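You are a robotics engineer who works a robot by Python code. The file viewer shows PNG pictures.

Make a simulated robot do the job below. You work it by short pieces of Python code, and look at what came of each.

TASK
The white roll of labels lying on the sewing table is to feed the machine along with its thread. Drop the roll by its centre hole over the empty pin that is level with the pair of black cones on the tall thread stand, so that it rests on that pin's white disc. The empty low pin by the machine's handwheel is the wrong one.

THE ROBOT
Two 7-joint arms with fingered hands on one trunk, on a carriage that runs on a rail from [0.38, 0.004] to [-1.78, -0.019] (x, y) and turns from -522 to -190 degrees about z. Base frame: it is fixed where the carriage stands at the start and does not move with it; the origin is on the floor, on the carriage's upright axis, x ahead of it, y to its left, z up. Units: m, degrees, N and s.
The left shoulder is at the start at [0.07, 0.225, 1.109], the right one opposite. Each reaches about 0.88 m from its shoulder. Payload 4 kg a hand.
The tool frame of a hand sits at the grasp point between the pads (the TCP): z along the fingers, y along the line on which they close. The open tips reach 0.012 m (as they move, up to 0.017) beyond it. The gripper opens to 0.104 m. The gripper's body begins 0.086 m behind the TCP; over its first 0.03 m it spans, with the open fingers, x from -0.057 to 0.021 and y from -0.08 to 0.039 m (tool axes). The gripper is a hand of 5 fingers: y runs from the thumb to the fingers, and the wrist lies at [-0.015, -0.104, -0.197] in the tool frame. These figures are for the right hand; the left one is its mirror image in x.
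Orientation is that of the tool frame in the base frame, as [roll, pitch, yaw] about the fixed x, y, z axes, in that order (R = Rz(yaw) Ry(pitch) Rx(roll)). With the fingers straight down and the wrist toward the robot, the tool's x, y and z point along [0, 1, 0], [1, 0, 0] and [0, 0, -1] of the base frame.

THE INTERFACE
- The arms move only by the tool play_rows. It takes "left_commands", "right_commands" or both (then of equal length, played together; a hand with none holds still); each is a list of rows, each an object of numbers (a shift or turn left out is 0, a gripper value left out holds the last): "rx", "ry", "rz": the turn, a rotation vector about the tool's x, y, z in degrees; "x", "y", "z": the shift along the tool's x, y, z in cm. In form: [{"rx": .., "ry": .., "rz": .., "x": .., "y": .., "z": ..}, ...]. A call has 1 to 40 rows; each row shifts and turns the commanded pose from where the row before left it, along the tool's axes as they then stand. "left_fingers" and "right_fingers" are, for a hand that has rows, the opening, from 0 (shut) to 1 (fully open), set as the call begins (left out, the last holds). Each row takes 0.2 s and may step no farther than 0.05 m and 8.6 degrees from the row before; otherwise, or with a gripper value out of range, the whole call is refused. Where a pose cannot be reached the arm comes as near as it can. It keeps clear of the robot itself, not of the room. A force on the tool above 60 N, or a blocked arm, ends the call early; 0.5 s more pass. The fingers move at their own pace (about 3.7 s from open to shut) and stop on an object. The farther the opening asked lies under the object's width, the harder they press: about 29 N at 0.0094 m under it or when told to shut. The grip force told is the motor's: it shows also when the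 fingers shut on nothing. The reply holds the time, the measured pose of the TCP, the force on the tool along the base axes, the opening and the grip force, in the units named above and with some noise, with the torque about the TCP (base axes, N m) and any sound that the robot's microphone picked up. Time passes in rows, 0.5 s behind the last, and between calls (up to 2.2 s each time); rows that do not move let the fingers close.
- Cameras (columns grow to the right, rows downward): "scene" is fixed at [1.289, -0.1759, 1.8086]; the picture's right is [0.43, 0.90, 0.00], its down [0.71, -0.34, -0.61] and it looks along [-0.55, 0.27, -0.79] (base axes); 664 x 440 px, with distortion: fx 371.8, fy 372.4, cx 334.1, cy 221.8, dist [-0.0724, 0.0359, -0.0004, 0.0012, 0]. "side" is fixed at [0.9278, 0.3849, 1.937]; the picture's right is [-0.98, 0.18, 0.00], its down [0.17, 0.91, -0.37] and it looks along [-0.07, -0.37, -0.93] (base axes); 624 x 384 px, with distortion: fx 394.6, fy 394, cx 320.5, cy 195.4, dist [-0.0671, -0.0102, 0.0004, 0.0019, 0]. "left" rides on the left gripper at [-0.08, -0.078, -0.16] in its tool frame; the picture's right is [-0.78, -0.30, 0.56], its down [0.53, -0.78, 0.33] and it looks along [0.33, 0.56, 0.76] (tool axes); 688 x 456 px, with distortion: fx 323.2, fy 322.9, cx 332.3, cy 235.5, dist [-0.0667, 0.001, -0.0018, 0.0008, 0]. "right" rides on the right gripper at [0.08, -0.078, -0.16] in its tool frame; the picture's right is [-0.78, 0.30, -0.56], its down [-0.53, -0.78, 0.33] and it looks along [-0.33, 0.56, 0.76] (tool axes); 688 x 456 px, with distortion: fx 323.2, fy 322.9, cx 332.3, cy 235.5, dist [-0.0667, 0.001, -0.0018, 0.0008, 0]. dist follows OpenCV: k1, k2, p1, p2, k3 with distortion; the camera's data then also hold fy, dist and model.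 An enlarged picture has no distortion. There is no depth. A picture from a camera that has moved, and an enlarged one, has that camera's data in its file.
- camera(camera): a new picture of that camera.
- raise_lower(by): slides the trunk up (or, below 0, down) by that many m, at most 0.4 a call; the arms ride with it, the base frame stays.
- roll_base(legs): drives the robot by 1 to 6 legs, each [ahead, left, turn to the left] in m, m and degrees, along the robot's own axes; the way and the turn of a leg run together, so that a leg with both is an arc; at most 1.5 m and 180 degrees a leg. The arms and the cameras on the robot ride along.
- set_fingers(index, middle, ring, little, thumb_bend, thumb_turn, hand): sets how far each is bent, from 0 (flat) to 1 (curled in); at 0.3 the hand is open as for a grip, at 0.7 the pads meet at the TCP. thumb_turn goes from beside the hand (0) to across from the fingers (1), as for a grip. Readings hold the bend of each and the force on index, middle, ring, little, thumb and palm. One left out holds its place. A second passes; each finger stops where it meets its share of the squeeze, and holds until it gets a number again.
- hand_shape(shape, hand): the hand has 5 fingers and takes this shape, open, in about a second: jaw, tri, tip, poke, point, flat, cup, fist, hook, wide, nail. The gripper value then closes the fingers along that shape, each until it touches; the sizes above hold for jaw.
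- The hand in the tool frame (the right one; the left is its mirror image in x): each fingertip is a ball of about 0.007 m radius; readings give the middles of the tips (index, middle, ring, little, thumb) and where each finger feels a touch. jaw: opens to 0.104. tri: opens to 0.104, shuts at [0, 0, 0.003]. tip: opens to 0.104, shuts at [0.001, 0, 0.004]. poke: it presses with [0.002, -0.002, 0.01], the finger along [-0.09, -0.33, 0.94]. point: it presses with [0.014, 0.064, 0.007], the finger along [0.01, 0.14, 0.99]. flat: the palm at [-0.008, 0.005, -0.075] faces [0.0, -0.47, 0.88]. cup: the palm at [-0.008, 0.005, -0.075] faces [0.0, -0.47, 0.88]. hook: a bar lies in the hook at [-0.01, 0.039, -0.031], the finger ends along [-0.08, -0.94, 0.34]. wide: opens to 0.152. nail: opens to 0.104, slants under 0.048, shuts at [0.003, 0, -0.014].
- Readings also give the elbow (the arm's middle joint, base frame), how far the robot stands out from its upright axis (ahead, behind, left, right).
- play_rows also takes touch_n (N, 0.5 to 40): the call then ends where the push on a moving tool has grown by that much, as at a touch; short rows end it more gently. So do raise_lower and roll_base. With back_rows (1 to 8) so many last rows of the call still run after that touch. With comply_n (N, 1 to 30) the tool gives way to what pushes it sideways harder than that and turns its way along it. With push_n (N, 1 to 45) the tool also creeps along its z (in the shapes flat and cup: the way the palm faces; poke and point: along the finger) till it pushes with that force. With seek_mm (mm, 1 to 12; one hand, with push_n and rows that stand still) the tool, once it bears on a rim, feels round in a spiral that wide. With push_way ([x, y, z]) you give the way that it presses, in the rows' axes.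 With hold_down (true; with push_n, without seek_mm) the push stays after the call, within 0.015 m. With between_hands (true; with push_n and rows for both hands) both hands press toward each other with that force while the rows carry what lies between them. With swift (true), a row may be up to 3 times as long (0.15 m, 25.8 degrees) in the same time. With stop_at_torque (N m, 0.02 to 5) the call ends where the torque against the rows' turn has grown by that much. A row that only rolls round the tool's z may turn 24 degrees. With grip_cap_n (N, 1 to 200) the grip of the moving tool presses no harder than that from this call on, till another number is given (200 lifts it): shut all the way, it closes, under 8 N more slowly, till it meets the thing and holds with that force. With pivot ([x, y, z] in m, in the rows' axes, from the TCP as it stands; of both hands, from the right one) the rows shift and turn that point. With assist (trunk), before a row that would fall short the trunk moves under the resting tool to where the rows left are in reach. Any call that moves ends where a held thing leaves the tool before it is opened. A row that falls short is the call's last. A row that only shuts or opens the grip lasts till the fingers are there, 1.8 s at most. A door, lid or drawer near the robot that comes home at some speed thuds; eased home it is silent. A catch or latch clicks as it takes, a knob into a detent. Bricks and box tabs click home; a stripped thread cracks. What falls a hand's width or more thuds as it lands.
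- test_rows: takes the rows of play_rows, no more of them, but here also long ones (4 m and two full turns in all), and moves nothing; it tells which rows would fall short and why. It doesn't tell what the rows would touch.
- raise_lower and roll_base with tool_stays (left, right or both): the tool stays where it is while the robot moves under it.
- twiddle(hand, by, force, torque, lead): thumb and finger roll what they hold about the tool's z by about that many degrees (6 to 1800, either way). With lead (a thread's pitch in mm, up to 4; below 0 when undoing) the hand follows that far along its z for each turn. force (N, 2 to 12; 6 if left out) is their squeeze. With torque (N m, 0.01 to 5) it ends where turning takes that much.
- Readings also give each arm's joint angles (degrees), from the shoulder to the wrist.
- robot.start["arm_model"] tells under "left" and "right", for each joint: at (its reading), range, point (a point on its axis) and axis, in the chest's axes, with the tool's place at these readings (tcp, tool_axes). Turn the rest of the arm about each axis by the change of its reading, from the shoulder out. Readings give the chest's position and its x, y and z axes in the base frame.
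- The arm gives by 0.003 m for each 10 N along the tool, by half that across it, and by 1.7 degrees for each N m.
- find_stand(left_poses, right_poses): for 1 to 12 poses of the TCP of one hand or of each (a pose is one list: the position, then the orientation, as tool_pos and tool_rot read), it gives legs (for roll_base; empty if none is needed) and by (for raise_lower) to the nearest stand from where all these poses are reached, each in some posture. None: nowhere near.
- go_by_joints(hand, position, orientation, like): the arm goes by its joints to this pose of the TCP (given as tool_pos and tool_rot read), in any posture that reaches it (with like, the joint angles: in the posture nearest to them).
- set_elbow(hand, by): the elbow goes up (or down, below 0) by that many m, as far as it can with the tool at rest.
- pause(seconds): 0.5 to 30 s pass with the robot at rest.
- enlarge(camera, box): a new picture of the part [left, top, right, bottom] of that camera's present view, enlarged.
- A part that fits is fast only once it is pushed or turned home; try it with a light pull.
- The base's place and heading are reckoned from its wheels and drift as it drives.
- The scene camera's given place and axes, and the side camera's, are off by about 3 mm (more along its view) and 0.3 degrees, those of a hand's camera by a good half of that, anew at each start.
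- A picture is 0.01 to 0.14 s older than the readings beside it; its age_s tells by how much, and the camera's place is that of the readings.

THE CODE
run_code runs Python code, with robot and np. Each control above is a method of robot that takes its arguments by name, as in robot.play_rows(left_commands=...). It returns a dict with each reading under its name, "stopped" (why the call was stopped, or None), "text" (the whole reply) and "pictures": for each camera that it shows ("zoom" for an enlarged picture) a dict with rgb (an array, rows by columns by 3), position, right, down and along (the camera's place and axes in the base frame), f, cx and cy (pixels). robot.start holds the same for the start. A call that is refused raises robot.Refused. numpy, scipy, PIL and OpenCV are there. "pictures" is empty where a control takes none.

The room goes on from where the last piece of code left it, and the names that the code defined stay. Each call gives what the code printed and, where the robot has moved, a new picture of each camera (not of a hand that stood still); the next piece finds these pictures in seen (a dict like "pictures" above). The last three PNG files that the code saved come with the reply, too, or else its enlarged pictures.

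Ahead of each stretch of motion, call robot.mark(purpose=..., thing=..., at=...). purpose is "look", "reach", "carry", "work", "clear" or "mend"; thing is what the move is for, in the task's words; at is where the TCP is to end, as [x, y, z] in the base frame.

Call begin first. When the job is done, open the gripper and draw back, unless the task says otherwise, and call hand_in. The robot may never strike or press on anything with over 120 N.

Request:
begin()

```text
The code runs in /workdir/runs/start0.
time: 0.0
left_tool_pos: [0.5536, 0.2853, 1.3084]
left_tool_rot: [180.0, 0.0, 90.0]
left_ft_force: [-0.2, 0.0, 0.7]
left_wrist_torque: [0.03, 0.01, -0.03]
left_grip_width: 0.1037
left_gripper_force: 0.0
left_shape: jaw
left_bend: [0.3, 0.3, 0.3, 0.3, 0.3, 0.97]
left_finger forces: [0.0, 0.1, 0.0, 0.0, 0.0, 0.0]
left_fingertips: [[-0.0059, 0.0586, 0.0025], [0.0108, 0.0596, 0.0037], [0.0279, 0.0601, -0.0002], [0.0427, 0.0563, -0.0184], [-0.0008, -0.0586, 0.0019]]
left_joint angles: [116.0, 37.9, -53.4, 73.1, 71.6, -115.2, 28.2]
left_elbow: [0.3145, 0.4215, 1.2387]
right_tool_pos: [0.5838, -0.1426, 1.2754]
right_tool_rot: [-179.9, 0.0, 90.0]
right_ft_force: [-0.2, 0.3, 0.2]
right_wrist_torque: [0.01, 0.01, -0.02]
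right_grip_width: 0.1039
right_gripper_force: 0.0
right_shape: jaw
right_bend: [0.3, 0.3, 0.3, 0.3, 0.3, 0.97]
right_finger forces: [0.1, 0.0, 0.1, 0.1, 0.0, 0.0]
right_fingertips: [[0.0061, 0.0579, 0.0031], [-0.0111, 0.0592, 0.0043], [-0.0284, 0.0589, 0.0005], [-0.0439, 0.0572, -0.0191], [-0.0006, -0.0589, 0.0021]]
right_joint angles: [123.9, 27.9, -76.5, 73.9, -96.0, 100.7, -134.8]
right_elbow: [0.3264, -0.369, 1.2849]
trunk travel left (down, up): [-0.604, 0.336]
robot x, y, heading: [0.0005, -0.0012, 0.3]
stands out: [0.659, 2.002, 0.5, 0.442]
chest position: [0.0003, -0.0002, 1.1085]
chest axes: [[1.0, 0.0, 0.0], [0.0, 1.0, 0.0], [0.0, 0.0, 1.0]]
at 0 s; pictures: scene, right, left, side
```

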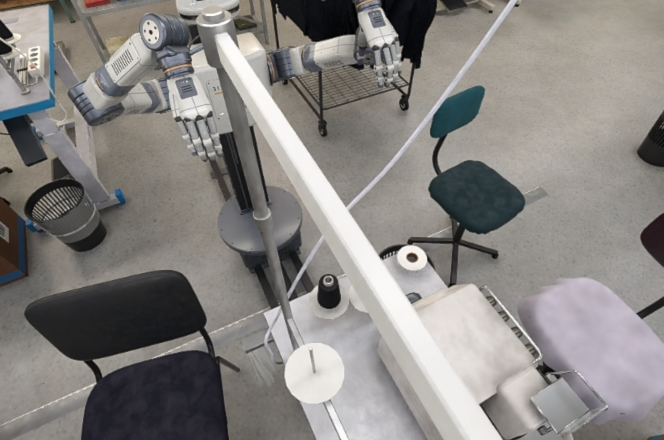

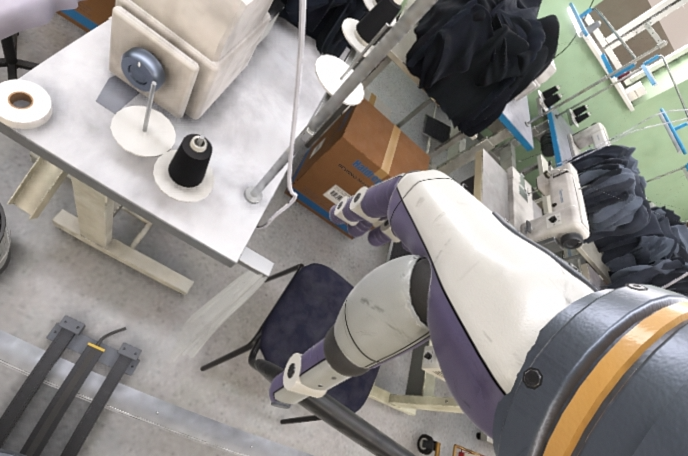

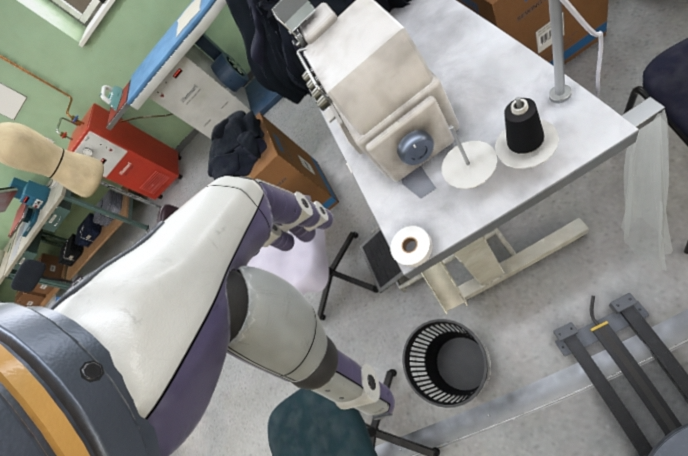

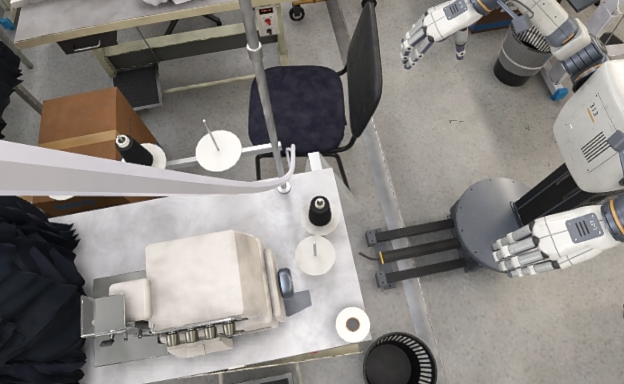

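```python
import cv2, json
from PIL import Image
S=robot.start
print(S.keys())
for k,v in S['pictures'].items():
    print(k,{a:(b if a!='rgb' else b.shape) for a,b in v.items()})
print(S['arm_model'])
for k in ['scene','side','right']:
    im=S['pictures'][k]['rgb']
    Image.fromarray(im).resize((im.shape[1]*2,im.shape[0]*2),Image.LANCZOS).save(k+'_0.png')
```

```text
dict_keys(['stopped', 'text', 'time', 'left_tool_pos', 'left_tool_rot', 'left_ft_force', 'left_wrist_torque', 'left_grip_width', 'left_gripper_force', 'left_shape', 'left_bend', 'left_finger forces', 'left_fingertips', 'left_joint angles', 'left_elbow', 'right_tool_pos', 'right_tool_rot', 'right_ft_force', 'right_wrist_torque', 'right_grip_width', 'right_gripper_force', 'right_shape', 'right_bend', 'right_finger forces', 'right_fingertips', 'right_joint angles', 'right_elbow', 'trunk travel left (down, up)', 'robot x, y, heading', 'stands out', 'chest position', 'chest axes', 'pictures', 'arm_model'])
scene {'position': array([ 1.289 , -0.1759,  1.8086]), 'right': array([0.4344, 0.9007, 0.    ]), 'down': array([ 0.7134, -0.3441, -0.6104]), 'along': array([-0.5498,  0.2652, -0.7921]), 'f': 371.8, 'cx': 334.1, 'cy': 221.8, 'fy': 372.4, 'dist': array([-0.0724,  0.0359, -0.0004,  0.0012,  0.    ]), 'model': 'radial', 'age_s': 0.103, 'rgb': (440, 664, 3)}
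right {'position': array([ 0.5057, -0.0625,  1.4359]), 'right': array([ 0.2963, -0.7764,  0.5563]), 'down': array([-0.7773, -0.5345, -0.3319]), 'along': array([ 0.5551, -0.334 , -0.7618]), 'f': 323.2, 'cx': 332.3, 'cy': 235.5, 'fy': 322.9, 'dist': array([-0.0667,  0.001 , -0.0018,  0.0008,  0.    ]), 'model': 'radial', 'age_s': 0.054, 'rgb': (456, 688, 3)}
left {'position': array([0.4764, 0.2062, 1.4684]), 'right': array([-0.2959, -0.7765, -0.5563]), 'down': array([-0.776,  0.535, -0.334]), 'along': array([ 0.5569,  0.3329, -0.7609]), 'f': 323.2, 'cx': 332.3, 'cy': 235.5, 'fy': 322.9, 'dist': array([-0.0667,  0.001 , -0.0018,  0.0008,  0.    ]), 'model': 'radial', 'age_s': 0.038, 'rgb': (456, 688, 3)}
side {'position': array([0.9278, 0.3849, 1.937 ]), 'right': array([-0.9831,  0.1828,  0.    ]), 'down': array([ 0.1698,  0.9128, -0.3714]), 'along': array([-0.0679, -0.3651, -0.9285]), 'f': 394.6, 'cx': 320.5, 'cy': 195.4, 'fy': 394.0, 'dist': array([-0.0671, -0.0102,  0.0004,  0.0019,  0.    ]), 'model': 'radial', 'age_s': 0.037, 'rgb': (384, 624, 3)}
{'left': {'at': [115.99, 37.91, -53.45, 73.08, 71.56, -115.17, 28.23], 'range': [[-66.0, 170.0], [-23.0, 147.0], [-147.0, 147.0], [2.0, 144.0], [-164.0, 164.0], [-115.0, 115.0], [-172.0, 172.0]], 'point': [[0.07, 0.155, 0.0], [0.07, 0.225, 0.0], [0.1423, 0.2877, 0.0353], [0.3148, 0.4212, 0.1326], [0.3663, 0.3929, 0.2188], [0.4492, 0.2998, 0.3971], [0.4823, 0.2998, 0.3532]], 'axis': [[0.0, -1.0, 0.0], [-0.4382, 0.0, 0.8989], [-0.7092, -0.6144, -0.3458], [0.6809, -0.4699, -0.5617], [-0.3811, 0.4276, -0.8197], [-0.3778, -0.8812, -0.284], [-0.6016, 0.0005, 0.7988]], 'slides': [False, False, False, False, False, False, False], 'tcp': [0.5536, 0.2847, 0.1999], 'tool_axes': [[0.0, 1.0, -0.0007], [1.0, 0.0, -0.0003], [-0.0003, -0.0007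, -1.0]]}, 'right': {'at': [123.87, 27.88, -76.55, 73.89, -96.02, 100.73, -134.84], 'range': [[-66.0, 170.0], [-23.0, 147.0], [-147.0, 147.0], [2.0, 144.0], [-164.0, 164.0], [-115.0, 115.0], [-172.0, 172.0]], 'point': [[0.07, -0.155, 0.0], [0.07, -0.225, 0.0], [0.1448, -0.2727, 0.0502], [0.3245, -0.3668, 0.1764], [0.3825, -0.3092, 0.2413], [0.4786, -0.1578, 0.3644], [0.5117, -0.1577, 0.3205]], 'axis': [[0.0, -1.0, 0.0], [0.5573, 0.0, -0.8303], [0.734, -0.4676, 0.4926], [-0.6323, -0.2057, 0.7469], [0.4419, 0.6962, 0.5658], [-0.5665, 0.7056, -0.4257], [0.601, 0.0004, -0.7992]], 'slides': [False, False, False, False, False, False, False], 'tcp': [0.5829, -0.1426, 0.1671], 'tool_axes': [[0.0002, 1.0, 0.0007], [1.0, -0.0002, -0.001], [-0.001, 0.0007, -1.0]]}}
at 0 s; pictures: scene_0.png, side_0.png, right_0.png
```

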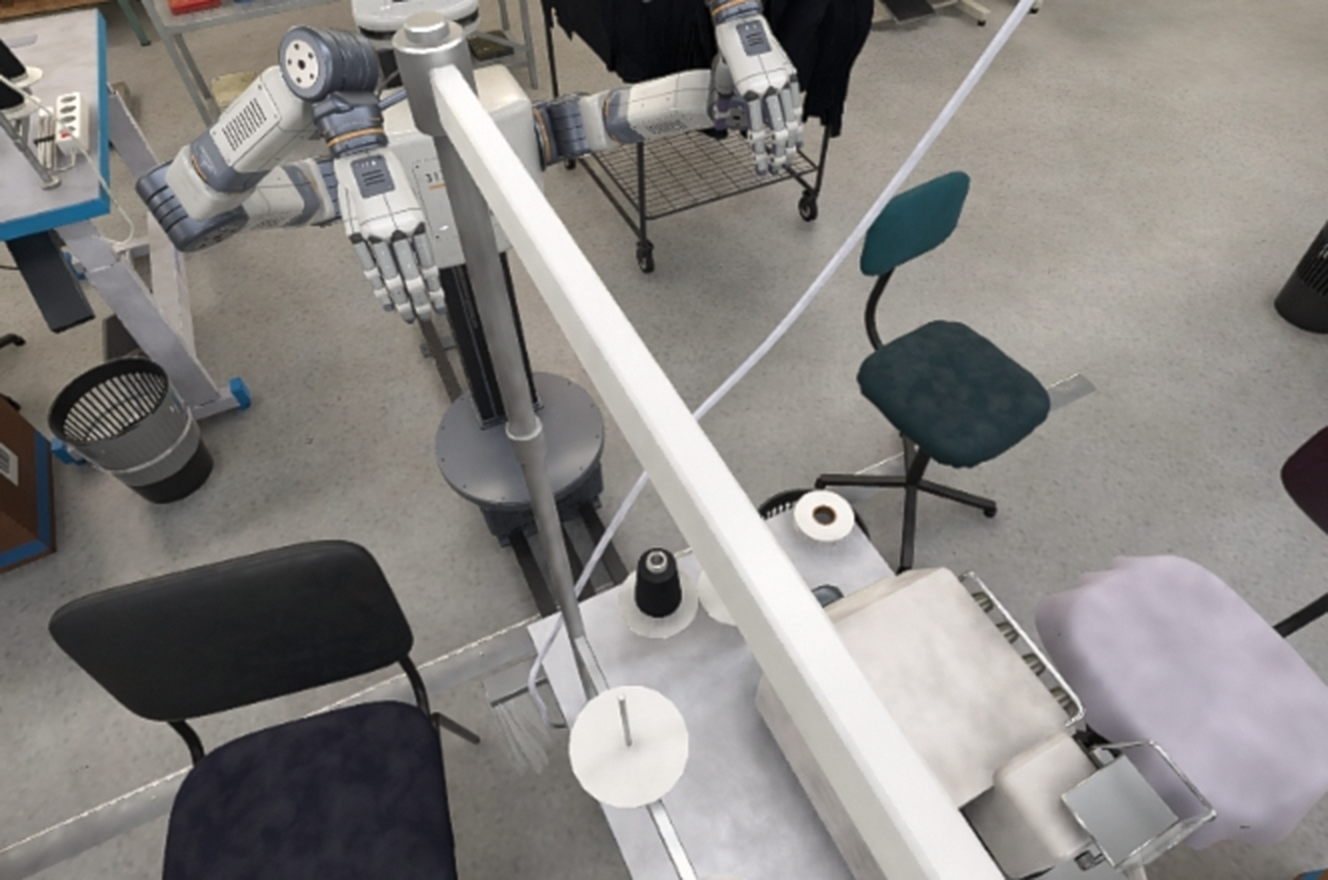

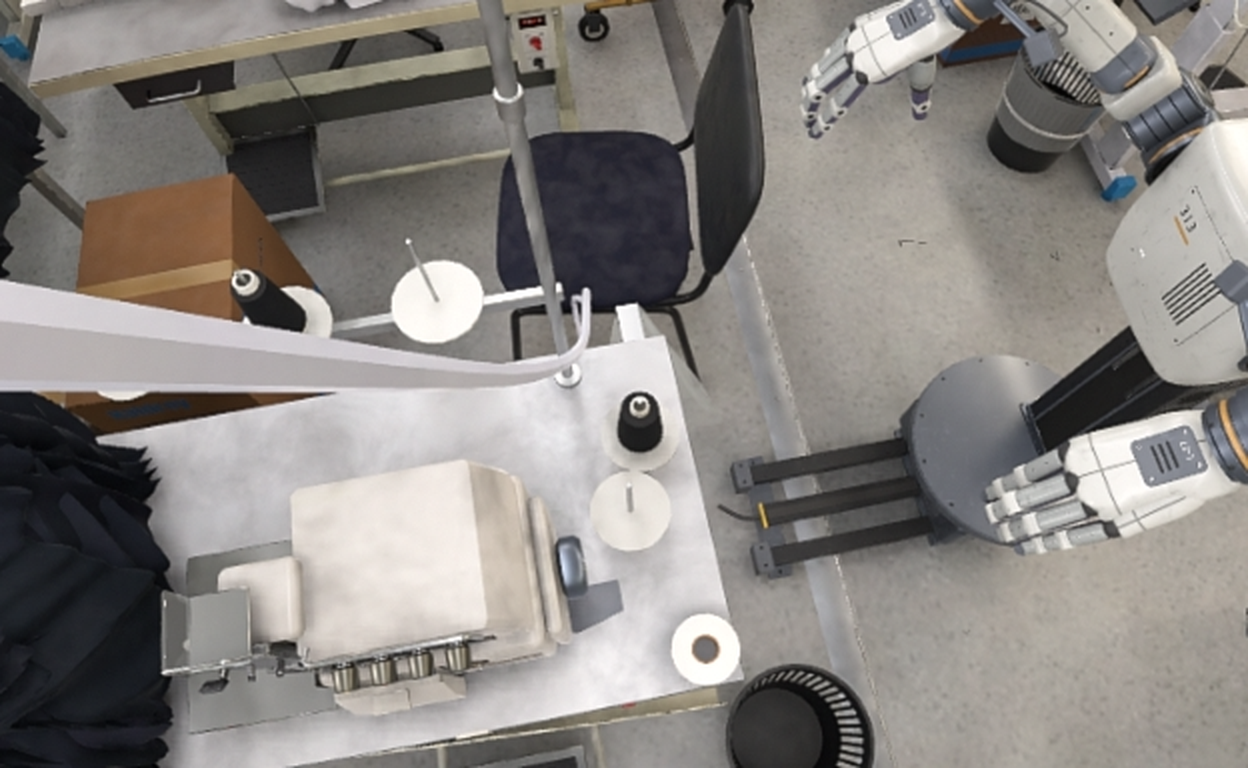

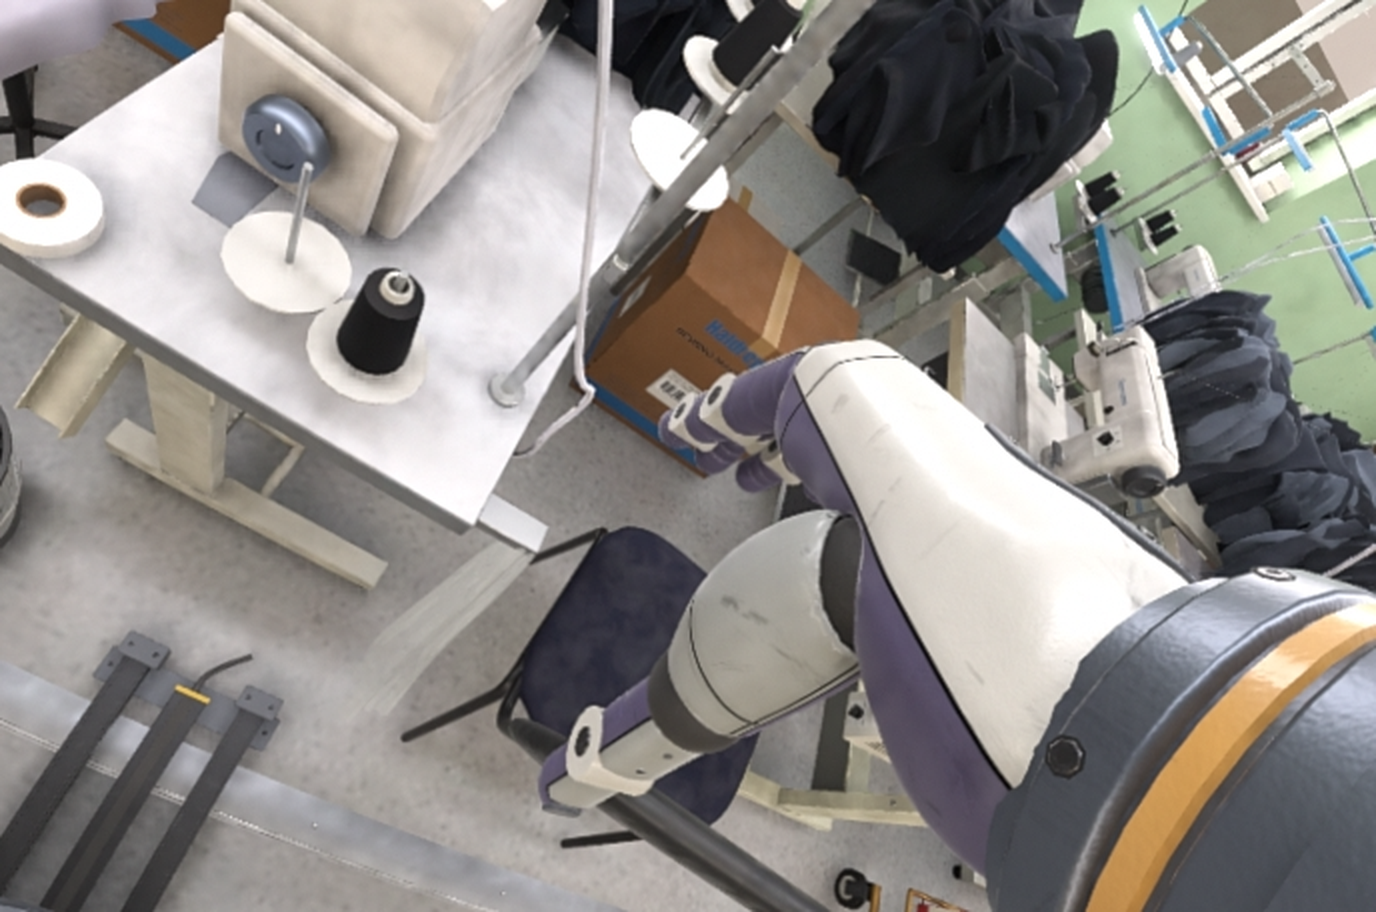

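```python
Z={}
def zoom(name,cam,box):
    r=robot.enlarge(camera=cam,box=box)
    p=r['pictures']['zoom']; Z[name]=p
    Image.fromarray(p['rgb']).save(name+'.png')
    print(name,{a:(b if a!='rgb' else b.shape) for a,b in p.items()})
    return p
zoom('pin_scene','scene',[260,320,380,420])
zoom('pin_side','side',[170,100,290,190])
zoom('pin_right','right',[290,20,410,120])
```

```text
pin_scene {'position': array([ 1.289 , -0.1759,  1.8086]), 'right': array([0.4344, 0.9007, 0.    ]), 'down': array([ 0.7134, -0.3441, -0.6104]), 'along': array([-0.5498,  0.2652, -0.7921]), 'f': 1580.2, 'cx': 394.0, 'cy': -418.9, 'age_s': 0.103, 'rgb': (441, 664, 3)}
pin_side {'position': array([0.9278, 0.3849, 1.937 ]), 'right': array([-0.9831,  0.1828,  0.    ]), 'down': array([ 0.1698,  0.9128, -0.3714]), 'along': array([-0.0679, -0.3651, -0.9285]), 'f': 1643.5, 'cx': 694.3, 'cy': 404.6, 'age_s': 0.037, 'rgb': (382, 624, 3)}
pin_right {'position': array([ 0.5057, -0.0625,  1.4359]), 'right': array([ 0.2963, -0.7764,  0.5563]), 'down': array([-0.7773, -0.5345, -0.3319]), 'along': array([ 0.5551, -0.334 , -0.7618]), 'f': 1375.8, 'cx': 266.3, 'cy': 947.6, 'age_s': 0.054, 'rgb': (452, 688, 3)}
at 0 s; pictures: pin_scene.png, pin_side.png, pin_right.png
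```

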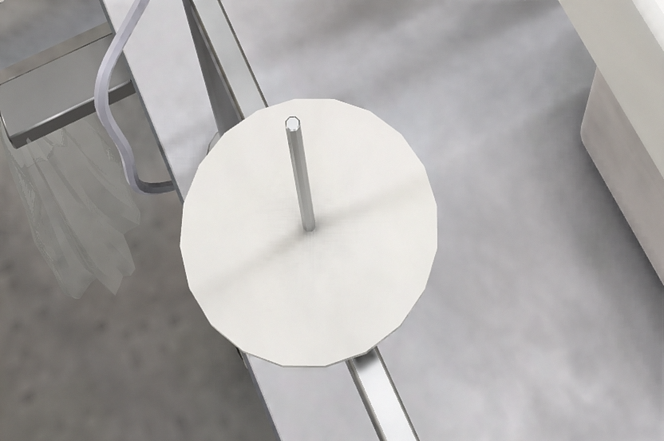

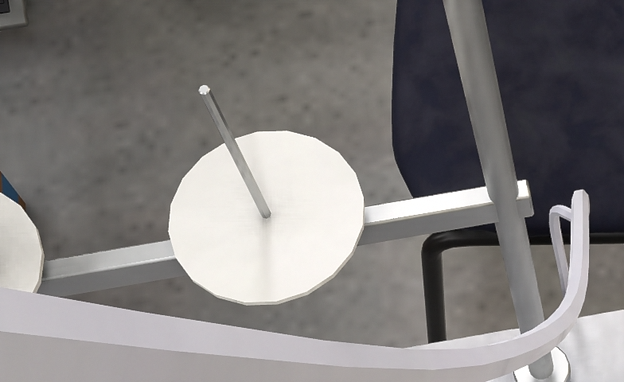

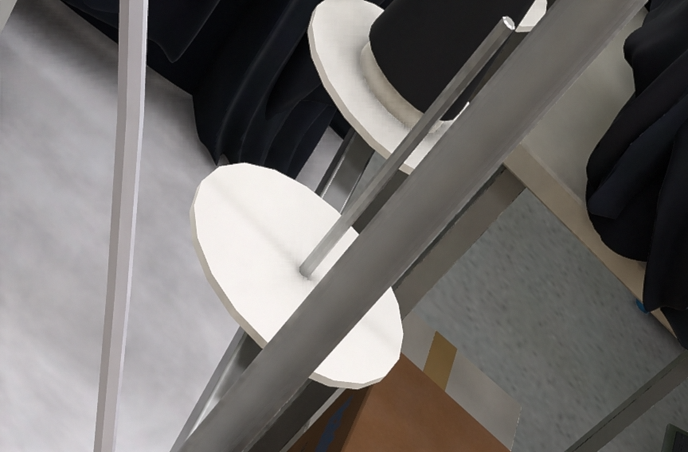

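```python
def ray(p,u,v):
    if 'dist' in p and p.get('dist') is not None:
        K=np.array([[p['f'],0,p['cx']],[0,p.get('fy',p['f']),p['cy']],[0,0,1.]])
        xy=cv2.undistortPoints(np.array([[[u,v]]],float),K,np.array(p['dist'],float))[0,0]
    else:
        xy=np.array([(u-p['cx'])/p['f'],(v-p['cy'])/p.get('fy',p['f'])])
    d=xy[0]*np.array(p['right'])+xy[1]*np.array(p['down'])+np.array(p['along'])
    return np.array(p['position'],float),d/np.linalg.norm(d)
def tri(obs):
    A=np.zeros((3,3));b=np.zeros(3);R=[]
    for p,u,v in obs:
        o,d=ray(p,u,v);M=np.eye(3)-np.outer(d,d);A+=M;b+=M@o;R.append((o,M))
    x=np.linalg.solve(A,b)
    return x.round(4),[round(float(np.linalg.norm(M@(x-o))),4) for o,M in R]
def proj(p,X):
    X=np.atleast_2d(np.array(X,float))-p['position']
    z=X@p['along'];x=X@p['right']/z;y=X@p['down']/z
    if 'dist' in p and p.get('dist') is not None:
        k1,k2,p1,p2,k3=p['dist'];r2=x*x+y*y;s=1+k1*r2+k2*r2*r2+k3*r2**3
        x,y=x*s+2*p1*x*y+p2*(r2+2*x*x),y*s+p1*(r2+2*y*y)+2*p2*x*y
    return np.stack([p['cx']+p['f']*x,p['cy']+p.get('fy',p['f'])*y],-1)
def onz(p,u,v,z):
    o,d=ray(p,u,v);return o+d*(z-o[2])/d[2]
print('pin top',tri([(Z['pin_scene'],293,123),(Z['pin_side'],204.5,90),(Z['pin_right'],509,22)]))
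print('pin base',tri([(Z['pin_scene'],309,227),(Z['pin_side'],266.5,214),(Z['pin_right'],305,272)]))
zoom('roll_scene','scene',[385,238,440,278])
zoom('roll_side','side',[320,300,385,350])
zoom('roll_left','left',[375,218,445,275])
```

```text
pin top (array([ 1.0905, -0.1209,  1.2082]), [0.0017, 0.0011, 0.0008])
pin base (array([ 1.0913, -0.121 ,  1.0744]), [0.0014, 0.0008, 0.0007])
roll_scene {'position': array([ 1.289 , -0.1759,  1.8086]), 'right': array([0.4344, 0.9007, 0.    ]), 'down': array([ 0.7134, -0.3441, -0.6104]), 'along': array([-0.5498,  0.2652, -0.7921]), 'f': 4062.3, 'cx': -529.0, 'cy': -177.3, 'age_s': 0.103, 'rgb': (441, 664, 3)}
roll_side {'position': array([0.9278, 0.3849, 1.937 ]), 'right': array([-0.9831,  0.1828,  0.    ]), 'down': array([ 0.1698,  0.9128, -0.3714]), 'along': array([-0.0679, -0.3651, -0.9285]), 'f': 2930.4, 'cx': 72.3, 'cy': -781.7, 'age_s': 0.037, 'rgb': (382, 624, 3)}
roll_left {'position': array([0.4764, 0.2062, 1.4684]), 'right': array([-0.2959, -0.7765, -0.5563]), 'down': array([-0.776,  0.535, -0.334]), 'along': array([ 0.5569,  0.3329, -0.7609]), 'f': 2537.9, 'cx': -270.4, 'cy': 138.1, 'age_s': 0.038, 'rgb': (452, 688, 3)}
at 0 s; pictures: roll_scene.png, roll_side.png, roll_left.png
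```

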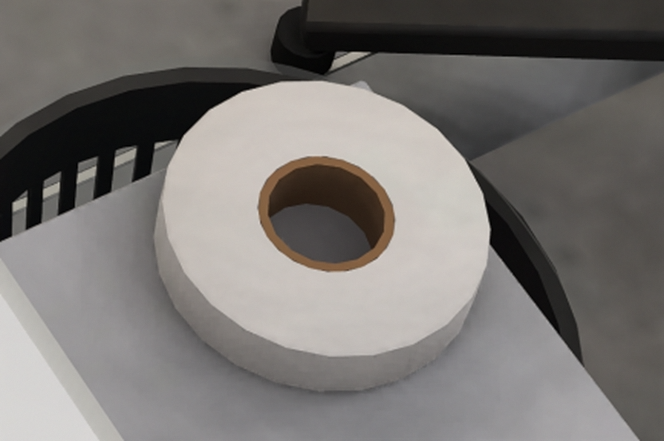

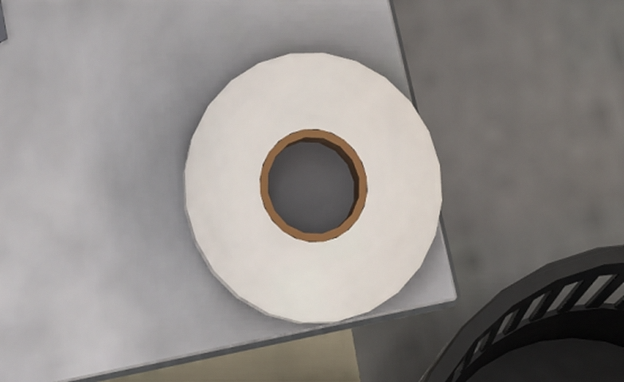

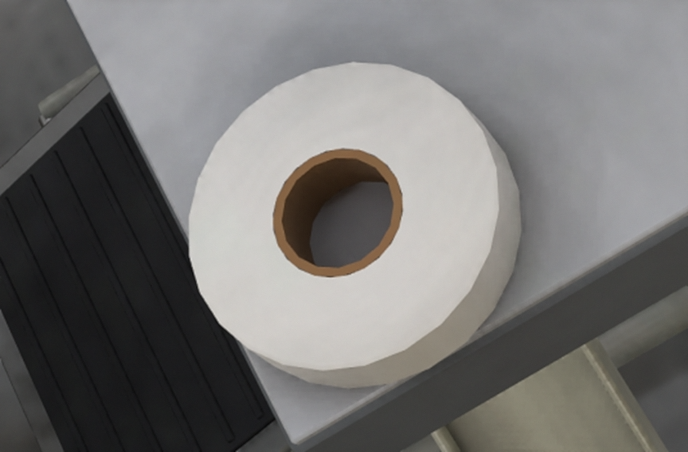

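```python
c,e=tri([(Z['roll_scene'],326.5,213.5),(Z['roll_side'],314,185),(Z['roll_left'],338,212.5)]);print(c,e)
zt=c[2]
for n,pts in {'roll_side':[(186,185),(442,190),(313,53),(315,323),(269,185),(359,185)],'roll_scene':[(162,205),(490,228),(320,81),(335,356),(269,210),(385,217)],'roll_left':[(189,240),(498,190),(355,63),(320,369)]}.items():
    print(n,[round(float(np.linalg.norm(onz(Z[n],u,v,zt)-c)),4) for u,v in pts])
print('table corner',tri([(Z['roll_side'],455,298),(Z['roll_left'],294,444),(Z['roll_scene'],364,82)]))
P=S['pictures']
print('pole base',tri([(P['side'],283.5,187.5),(P['right'],253,195),(P['left'],560,94)]))
print('pole collar',tri([(P['side'],254,48),(P['scene'],262,214)]))
print('cone top',tri([(P['side'],320,202),(P['scene'],328,280),(P['right'],199,141),(P['left'],519,103)]))
print('low pin top',tri([(P['side'],315,242),(P['right'],153.5,84),(P['left'],451,128)]))
print('low pin base',tri([(P['side'],315,255),(P['right'],145,130),(P['left'],468,163)]))
print('stand cone top',tri([(P['side'],121,139),(P['right'],400,-3)]))
im=P['left']['rgb'];Image.fromarray(im).resize((im.shape[1]*2,im.shape[0]*2),Image.LANCZOS).save('left_0.png')
zoom('a','scene',[180,0,540,380])
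zoom('b','side',[0,60,320,260])
```

```text
[0.8244 0.3296 0.7897] [0.002, 0.0027, 0.0014]
roll_side [0.0493, 0.0462, 0.0453, 0.0504, 0.0184, 0.0154]
roll_scene [0.0497, 0.0463, 0.0488, 0.0467, 0.0183, 0.0158]
roll_left [0.0462, 0.0491, 0.048, 0.0472]
table corner (array([0.7786, 0.3779, 0.7662]), [0.0028, 0.0011, 0.0022])
pole base (array([ 0.953 , -0.1227,  0.7725]), [0.0017, 0.0024, 0.0039])
pole collar (array([ 0.9508, -0.1238,  1.3997]), [0.0023, 0.0023])
cone top (array([0.8602, 0.0154, 0.9542]), [0.0014, 0.0021, 0.0031, 0.0023])
low pin top (array([0.8934, 0.1262, 0.9668]), [0.0005, 0.0011, 0.0013])
low pin base (array([0.8957, 0.1264, 0.8341]), [0.0016, 0.0014, 0.0026])
stand cone top (array([ 1.2836, -0.1222,  1.1892]), [0.0005, 0.0005])
a {'position': array([ 1.289 , -0.1759,  1.8086]), 'right': array([0.4344, 0.9007, 0.    ]), 'down': array([ 0.7134, -0.3441, -0.6104]), 'along': array([-0.5498,  0.2652, -0.7921]), 'f': 419.1, 'cx': 302.0, 'cy': 257.4, 'age_s': 0.103, 'rgb': (441, 664, 3)}
b {'position': array([0.9278, 0.3849, 1.937 ]), 'right': array([-0.9831,  0.1828,  0.    ]), 'down': array([ 0.1698,  0.9128, -0.3714]), 'along': array([-0.0679, -0.3651, -0.9285]), 'f': 700.2, 'cx': 619.8, 'cy': 259.8, 'age_s': 0.037, 'rgb': (382, 624, 3)}
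at 0 s; pictures: left_0.png, a.png, b.png
```

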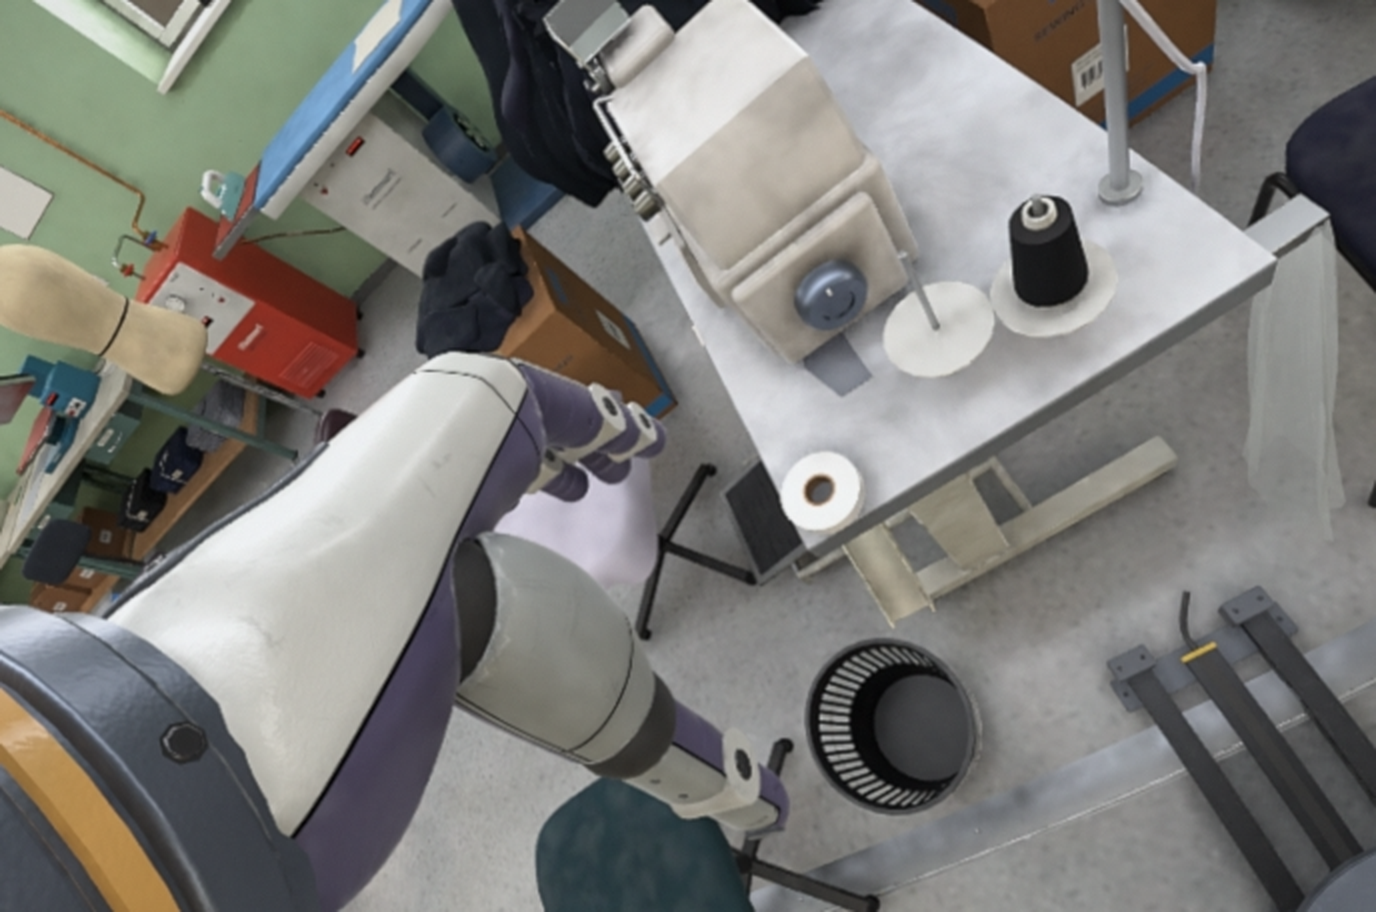

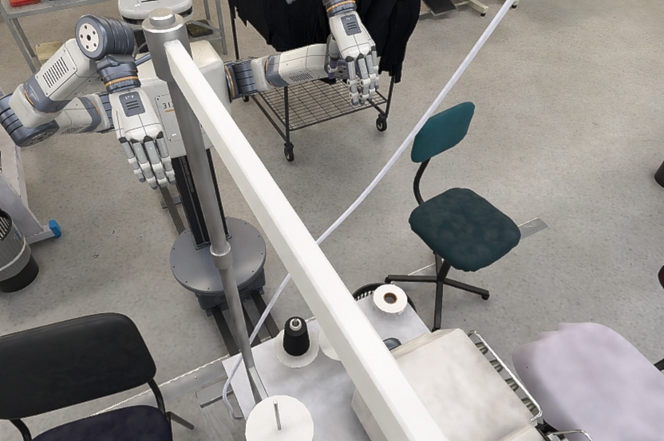

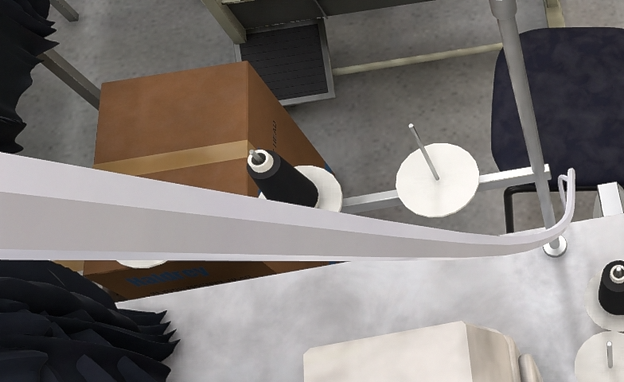

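```python
def dens(pts,n=30):
    pts=np.array(pts,float);return np.concatenate([np.linspace(pts[i],pts[i+1],n,endpoint=False) for i in range(len(pts)-1)]+[pts[-1:]])
sc=np.array([(1030,0),(960,100),(900,180),(850,245),(790,320),(700,412),(643,478),(600,548),(575,598),(545,650),(532,680),(545,715),(563,724)])/2
rt=dens(np.array([(605,0),(600,150),(590,250),(580,340),(582,380),(590,395),(550,435),(520,455)])/2)
sd=dens(np.array([(0,335),(150,352),(300,362),(400,369),(480,375),(540,372),(575,355),(585,320),(587,292)])/2)
for u,v in sc:
    out=[]
    for nm,cur in (('right',rt),('side',sd)):
        best=min((tri([(P['scene'],u,v),(P[nm],a,b)]) for a,b in cur),key=lambda t:t[1][0])
        out.append((nm,best[0],best[1][0]))
    print(u,v,out)
# pole top & top arm
o,d=ray(P['scene'],213,15);t=(0.951-o[0])/d[0];print('pole top',o+t*d)
for u,v in [(225,45),(350,232),(470,420)]:
    o,d=ray(P['scene'],u,v);t=(-0.122-o[1])/d[1];print('arm',o+t*d)
for u,v in [(180,245),(437,225),(310,99),(305,367)]:
    print(np.linalg.norm(onz(Z['pin_scene'],u,v,1.0744)[:2]-[1.091,-0.121]))
```

```text
515.0 0.0 [('right', array([0.8742, 0.1089, 1.4522]), 0.2249), ('side', array([0.942 , 0.2421, 1.6203]), 0.0001)]
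480.0 50.0 [('right', array([0.8651, 0.1076, 1.4115]), 0.1922), ('side', array([0.9378, 0.2127, 1.5598]), 0.0001)]
450.0 90.0 [('right', array([0.862 , 0.0989, 1.3728]), 0.1598), ('side', array([0.9317, 0.1839, 1.5022]), 0.0001)]
425.0 122.5 [('right', array([0.8646, 0.0857, 1.3388]), 0.1297), ('side', array([0.9284, 0.1536, 1.4516]), 0.0001)]
395.0 160.0 [('right', array([0.8739, 0.0627, 1.2988]), 0.091), ('side', array([0.9239, 0.1116, 1.3866]), 0.0002)]
350.0 206.0 [('right', array([0.8893, 0.0183, 1.254 ]), 0.0335), ('side', array([0.914 , 0.0368, 1.2967]), 0.0001)]
321.5 239.0 [('right', array([ 0.9066, -0.0185,  1.2184]), 0.0), ('side', array([ 0.9086, -0.0176,  1.2186]), 0.0019)]
300.0 274.0 [('right', array([ 0.9057, -0.0708,  1.1211]), 0.0001), ('side', array([ 0.907 , -0.0707,  1.1221]), 0.0009)]
287.5 299.0 [('right', array([ 0.9072, -0.1087,  1.0388]), 0.0002), ('side', array([ 0.9072, -0.1088,  1.0386]), 0.0002)]
272.5 325.0 [('right', array([ 0.9074, -0.1593,  0.9404]), 0.0001), ('side', array([ 0.9062, -0.1592,  0.9381]), 0.0002)]
266.0 340.0 [('right', array([ 0.9208, -0.1861,  0.9023]), 0.0007), ('side', array([ 0.9068, -0.1871,  0.8675]), 0.0003)]
272.5 357.5 [('right', array([ 0.955 , -0.1878,  0.8641]), 0.0), ('side', array([ 0.9218, -0.189 ,  0.7698]), 0.0)]
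281.5 362.0 [('right', array([ 0.9753, -0.1712,  0.8641]), 0.0), ('side', array([ 0.9351, -0.1709,  0.7441]), 0.0004)]
pole top [ 0.951      -0.12687975  1.6721857 ]
arm [ 0.9473471  -0.122       1.64321258]
arm [ 1.19528562 -0.122       1.66046397]
arm [ 1.28926062 -0.122       1.66224415]
0.05876390035008223
0.05577746946838923
0.05749106716738272
0.057129665956698696
at 0 s; pictures: none, as the robot has not moved
```

```python
print('mach top near-left',tri([(P['side'],485/2,632/2),(P['scene'],940/2,570/2),(P['left'],655/2,185/2)]))
print('mach top near-right',tri([(P['side'],467/2,461/2),(P['left'],808/2,57/2)]))
print('mach top far-left',tri([(P['side'],303/2,655/2),(P['scene'],1065/2,725/2),(P['left'],608/2,100/2)]))
print('handwheel',tri([(P['right'],278/2,140/2),(P['left'],833/2,297/2)]))
print('table corner R',tri([(P['side'],665/2,337/2),(P['right'],470/2,524/2),(P['left'],1275/2,260/2)]))
print('chair back',tri([(P['side'],760/2,185/2),(P['scene'],350/2,545/2)]))
from scipy.spatial.transform import Rotation as Rot
from scipy.optimize import least_squares
AM=S['arm_model']
def fk(q,hand='left'):
    m=AM[hand];R=np.eye(3);t=np.zeros(3);pts=[]
    for i in range(7):
        p=np.array(m['point'][i]);a=np.array(m['axis'][i]);a=a/np.linalg.norm(a)
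        pts.append(R@p+t)
        Ri=Rot.from_rotvec(a*np.radians(q[i]-m['at'][i])).as_matrix()
        t=t+R@(p-Ri@p);R=R@Ri
    return R@np.array(m['tcp'])+t,R@np.array(m['tool_axes']).T,np.array(pts)
print(fk(S['left_joint angles']))
print(fk([0,0,0,0,0,0,0]))
r=robot.test_rows(left_commands=[{'z':10}])
print(r)
zoom('arm1','side',[390,0,624,150]);zoom('arm2','scene',[60,0,260,170]);zoom('arm3','side',[480,180,624,290])
```

```text
mach top near-left (array([1.0741, 0.277 , 1.0683]), [0.0095, 0.0096, 0.0034])
mach top near-right (array([1.0774, 0.0897, 1.0671]), [0.002, 0.002])
mach top far-left (array([1.2677, 0.2738, 1.075 ]), [0.0055, 0.006, 0.0008])
handwheel (array([0.9669, 0.1947, 0.8881]), [0.0001, 0.0001])
table corner R (array([ 0.7845, -0.164 ,  0.7665]), [0.0023, 0.0021, 0.0043])
chair back (array([ 0.5881, -0.367 ,  0.8518]), [0.0022, 0.0022])
(array([0.55328479, 0.28448481, 0.20013495]), array([[ 1.49676711e-03,  9.99998908e-01, -1.85673609e-04],
       [ 9.99998838e-01, -1.49669695e-03, -7.56951946e-04],
       [-7.57228987e-04, -1.84540481e-04, -9.99999986e-01]]), array([[0.07      , 0.155     , 0.        ],
       [0.07      , 0.225     , 0.        ],
       [0.14230367, 0.28768596, 0.03531741],
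       [0.31479574, 0.42115962, 0.13266759],
       [0.36620178, 0.39285221, 0.21892122],
       [0.44888477, 0.29975235, 0.39732204],
       [0.48198979, 0.2997003 , 0.35342585]]))
(array([ 0.03481766,  0.20991144, -0.88028859]), array([[-3.03621475e-05,  7.98668113e-01, -6.01771976e-01],
       [ 1.00000024e+00, -5.44919815e-05, -1.23054762e-04],
       [-1.31198022e-04, -6.01771827e-01, -7.98668300e-01]]), array([[ 0.07      ,  0.155     ,  0.        ],
       [ 0.07      ,  0.225     ,  0.        ],
       [ 0.07004668,  0.22503404, -0.10200327],
       [ 0.09007503,  0.22494428, -0.34000463],
       [ 0.07006796,  0.22498767, -0.44239259],
       [ 0.07006246,  0.22489243, -0.65994925],
       [ 0.07008052,  0.22492689, -0.71492942]]))
{'stopped': None, 'text': 'every row is in reach\nleft fingertips at the last pose, as now bent (base frame): [[0.612, 0.279, 1.206], [0.613, 0.296, 1.205], [0.614, 0.313, 1.209], [0.611, 0.328, 1.228], [0.495, 0.285, 1.207]]', 'every row is in reach': '', 'left fingertips at the last pose, as now bent (base frame)': [[0.612, 0.279, 1.206], [0.613, 0.296, 1.205], [0.614, 0.313, 1.209], [0.611, 0.328, 1.228], [0.495, 0.285, 1.207]], 'pictures': {}}
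arm1 {'position': array([0.9278, 0.3849, 1.937 ]), 'right': array([-0.9831,  0.1828,  0.    ]), 'down': array([ 0.1698,  0.9128, -0.3714]), 'along': array([-0.0679, -0.3651, -0.9285]), 'f': 910.9, 'cx': -145.0, 'cy': 487.1, 'age_s': 0.037, 'rgb': (382, 624, 3)}
arm2 {'position': array([ 1.289 , -0.1759,  1.8086]), 'right': array([0.4344, 0.9007, 0.    ]), 'down': array([ 0.7134, -0.3441, -0.6104]), 'along': array([-0.5498,  0.2652, -0.7921]), 'f': 919.8, 'cx': 776.9, 'cy': 568.8, 'age_s': 0.103, 'rgb': (441, 664, 3)}
arm3 {'position': array([0.9278, 0.3849, 1.937 ]), 'right': array([-0.9831,  0.1828,  0.    ]), 'down': array([ 0.1698,  0.9128, -0.3714]), 'along': array([-0.0679, -0.3651, -0.9285]), 'f': 1301.1, 'cx': -479.2, 'cy': 53.5, 'age_s': 0.037, 'rgb': (382, 624, 3)}
at 0 s; pictures: scene, side, arm1.png, arm2.png, arm3.png
```

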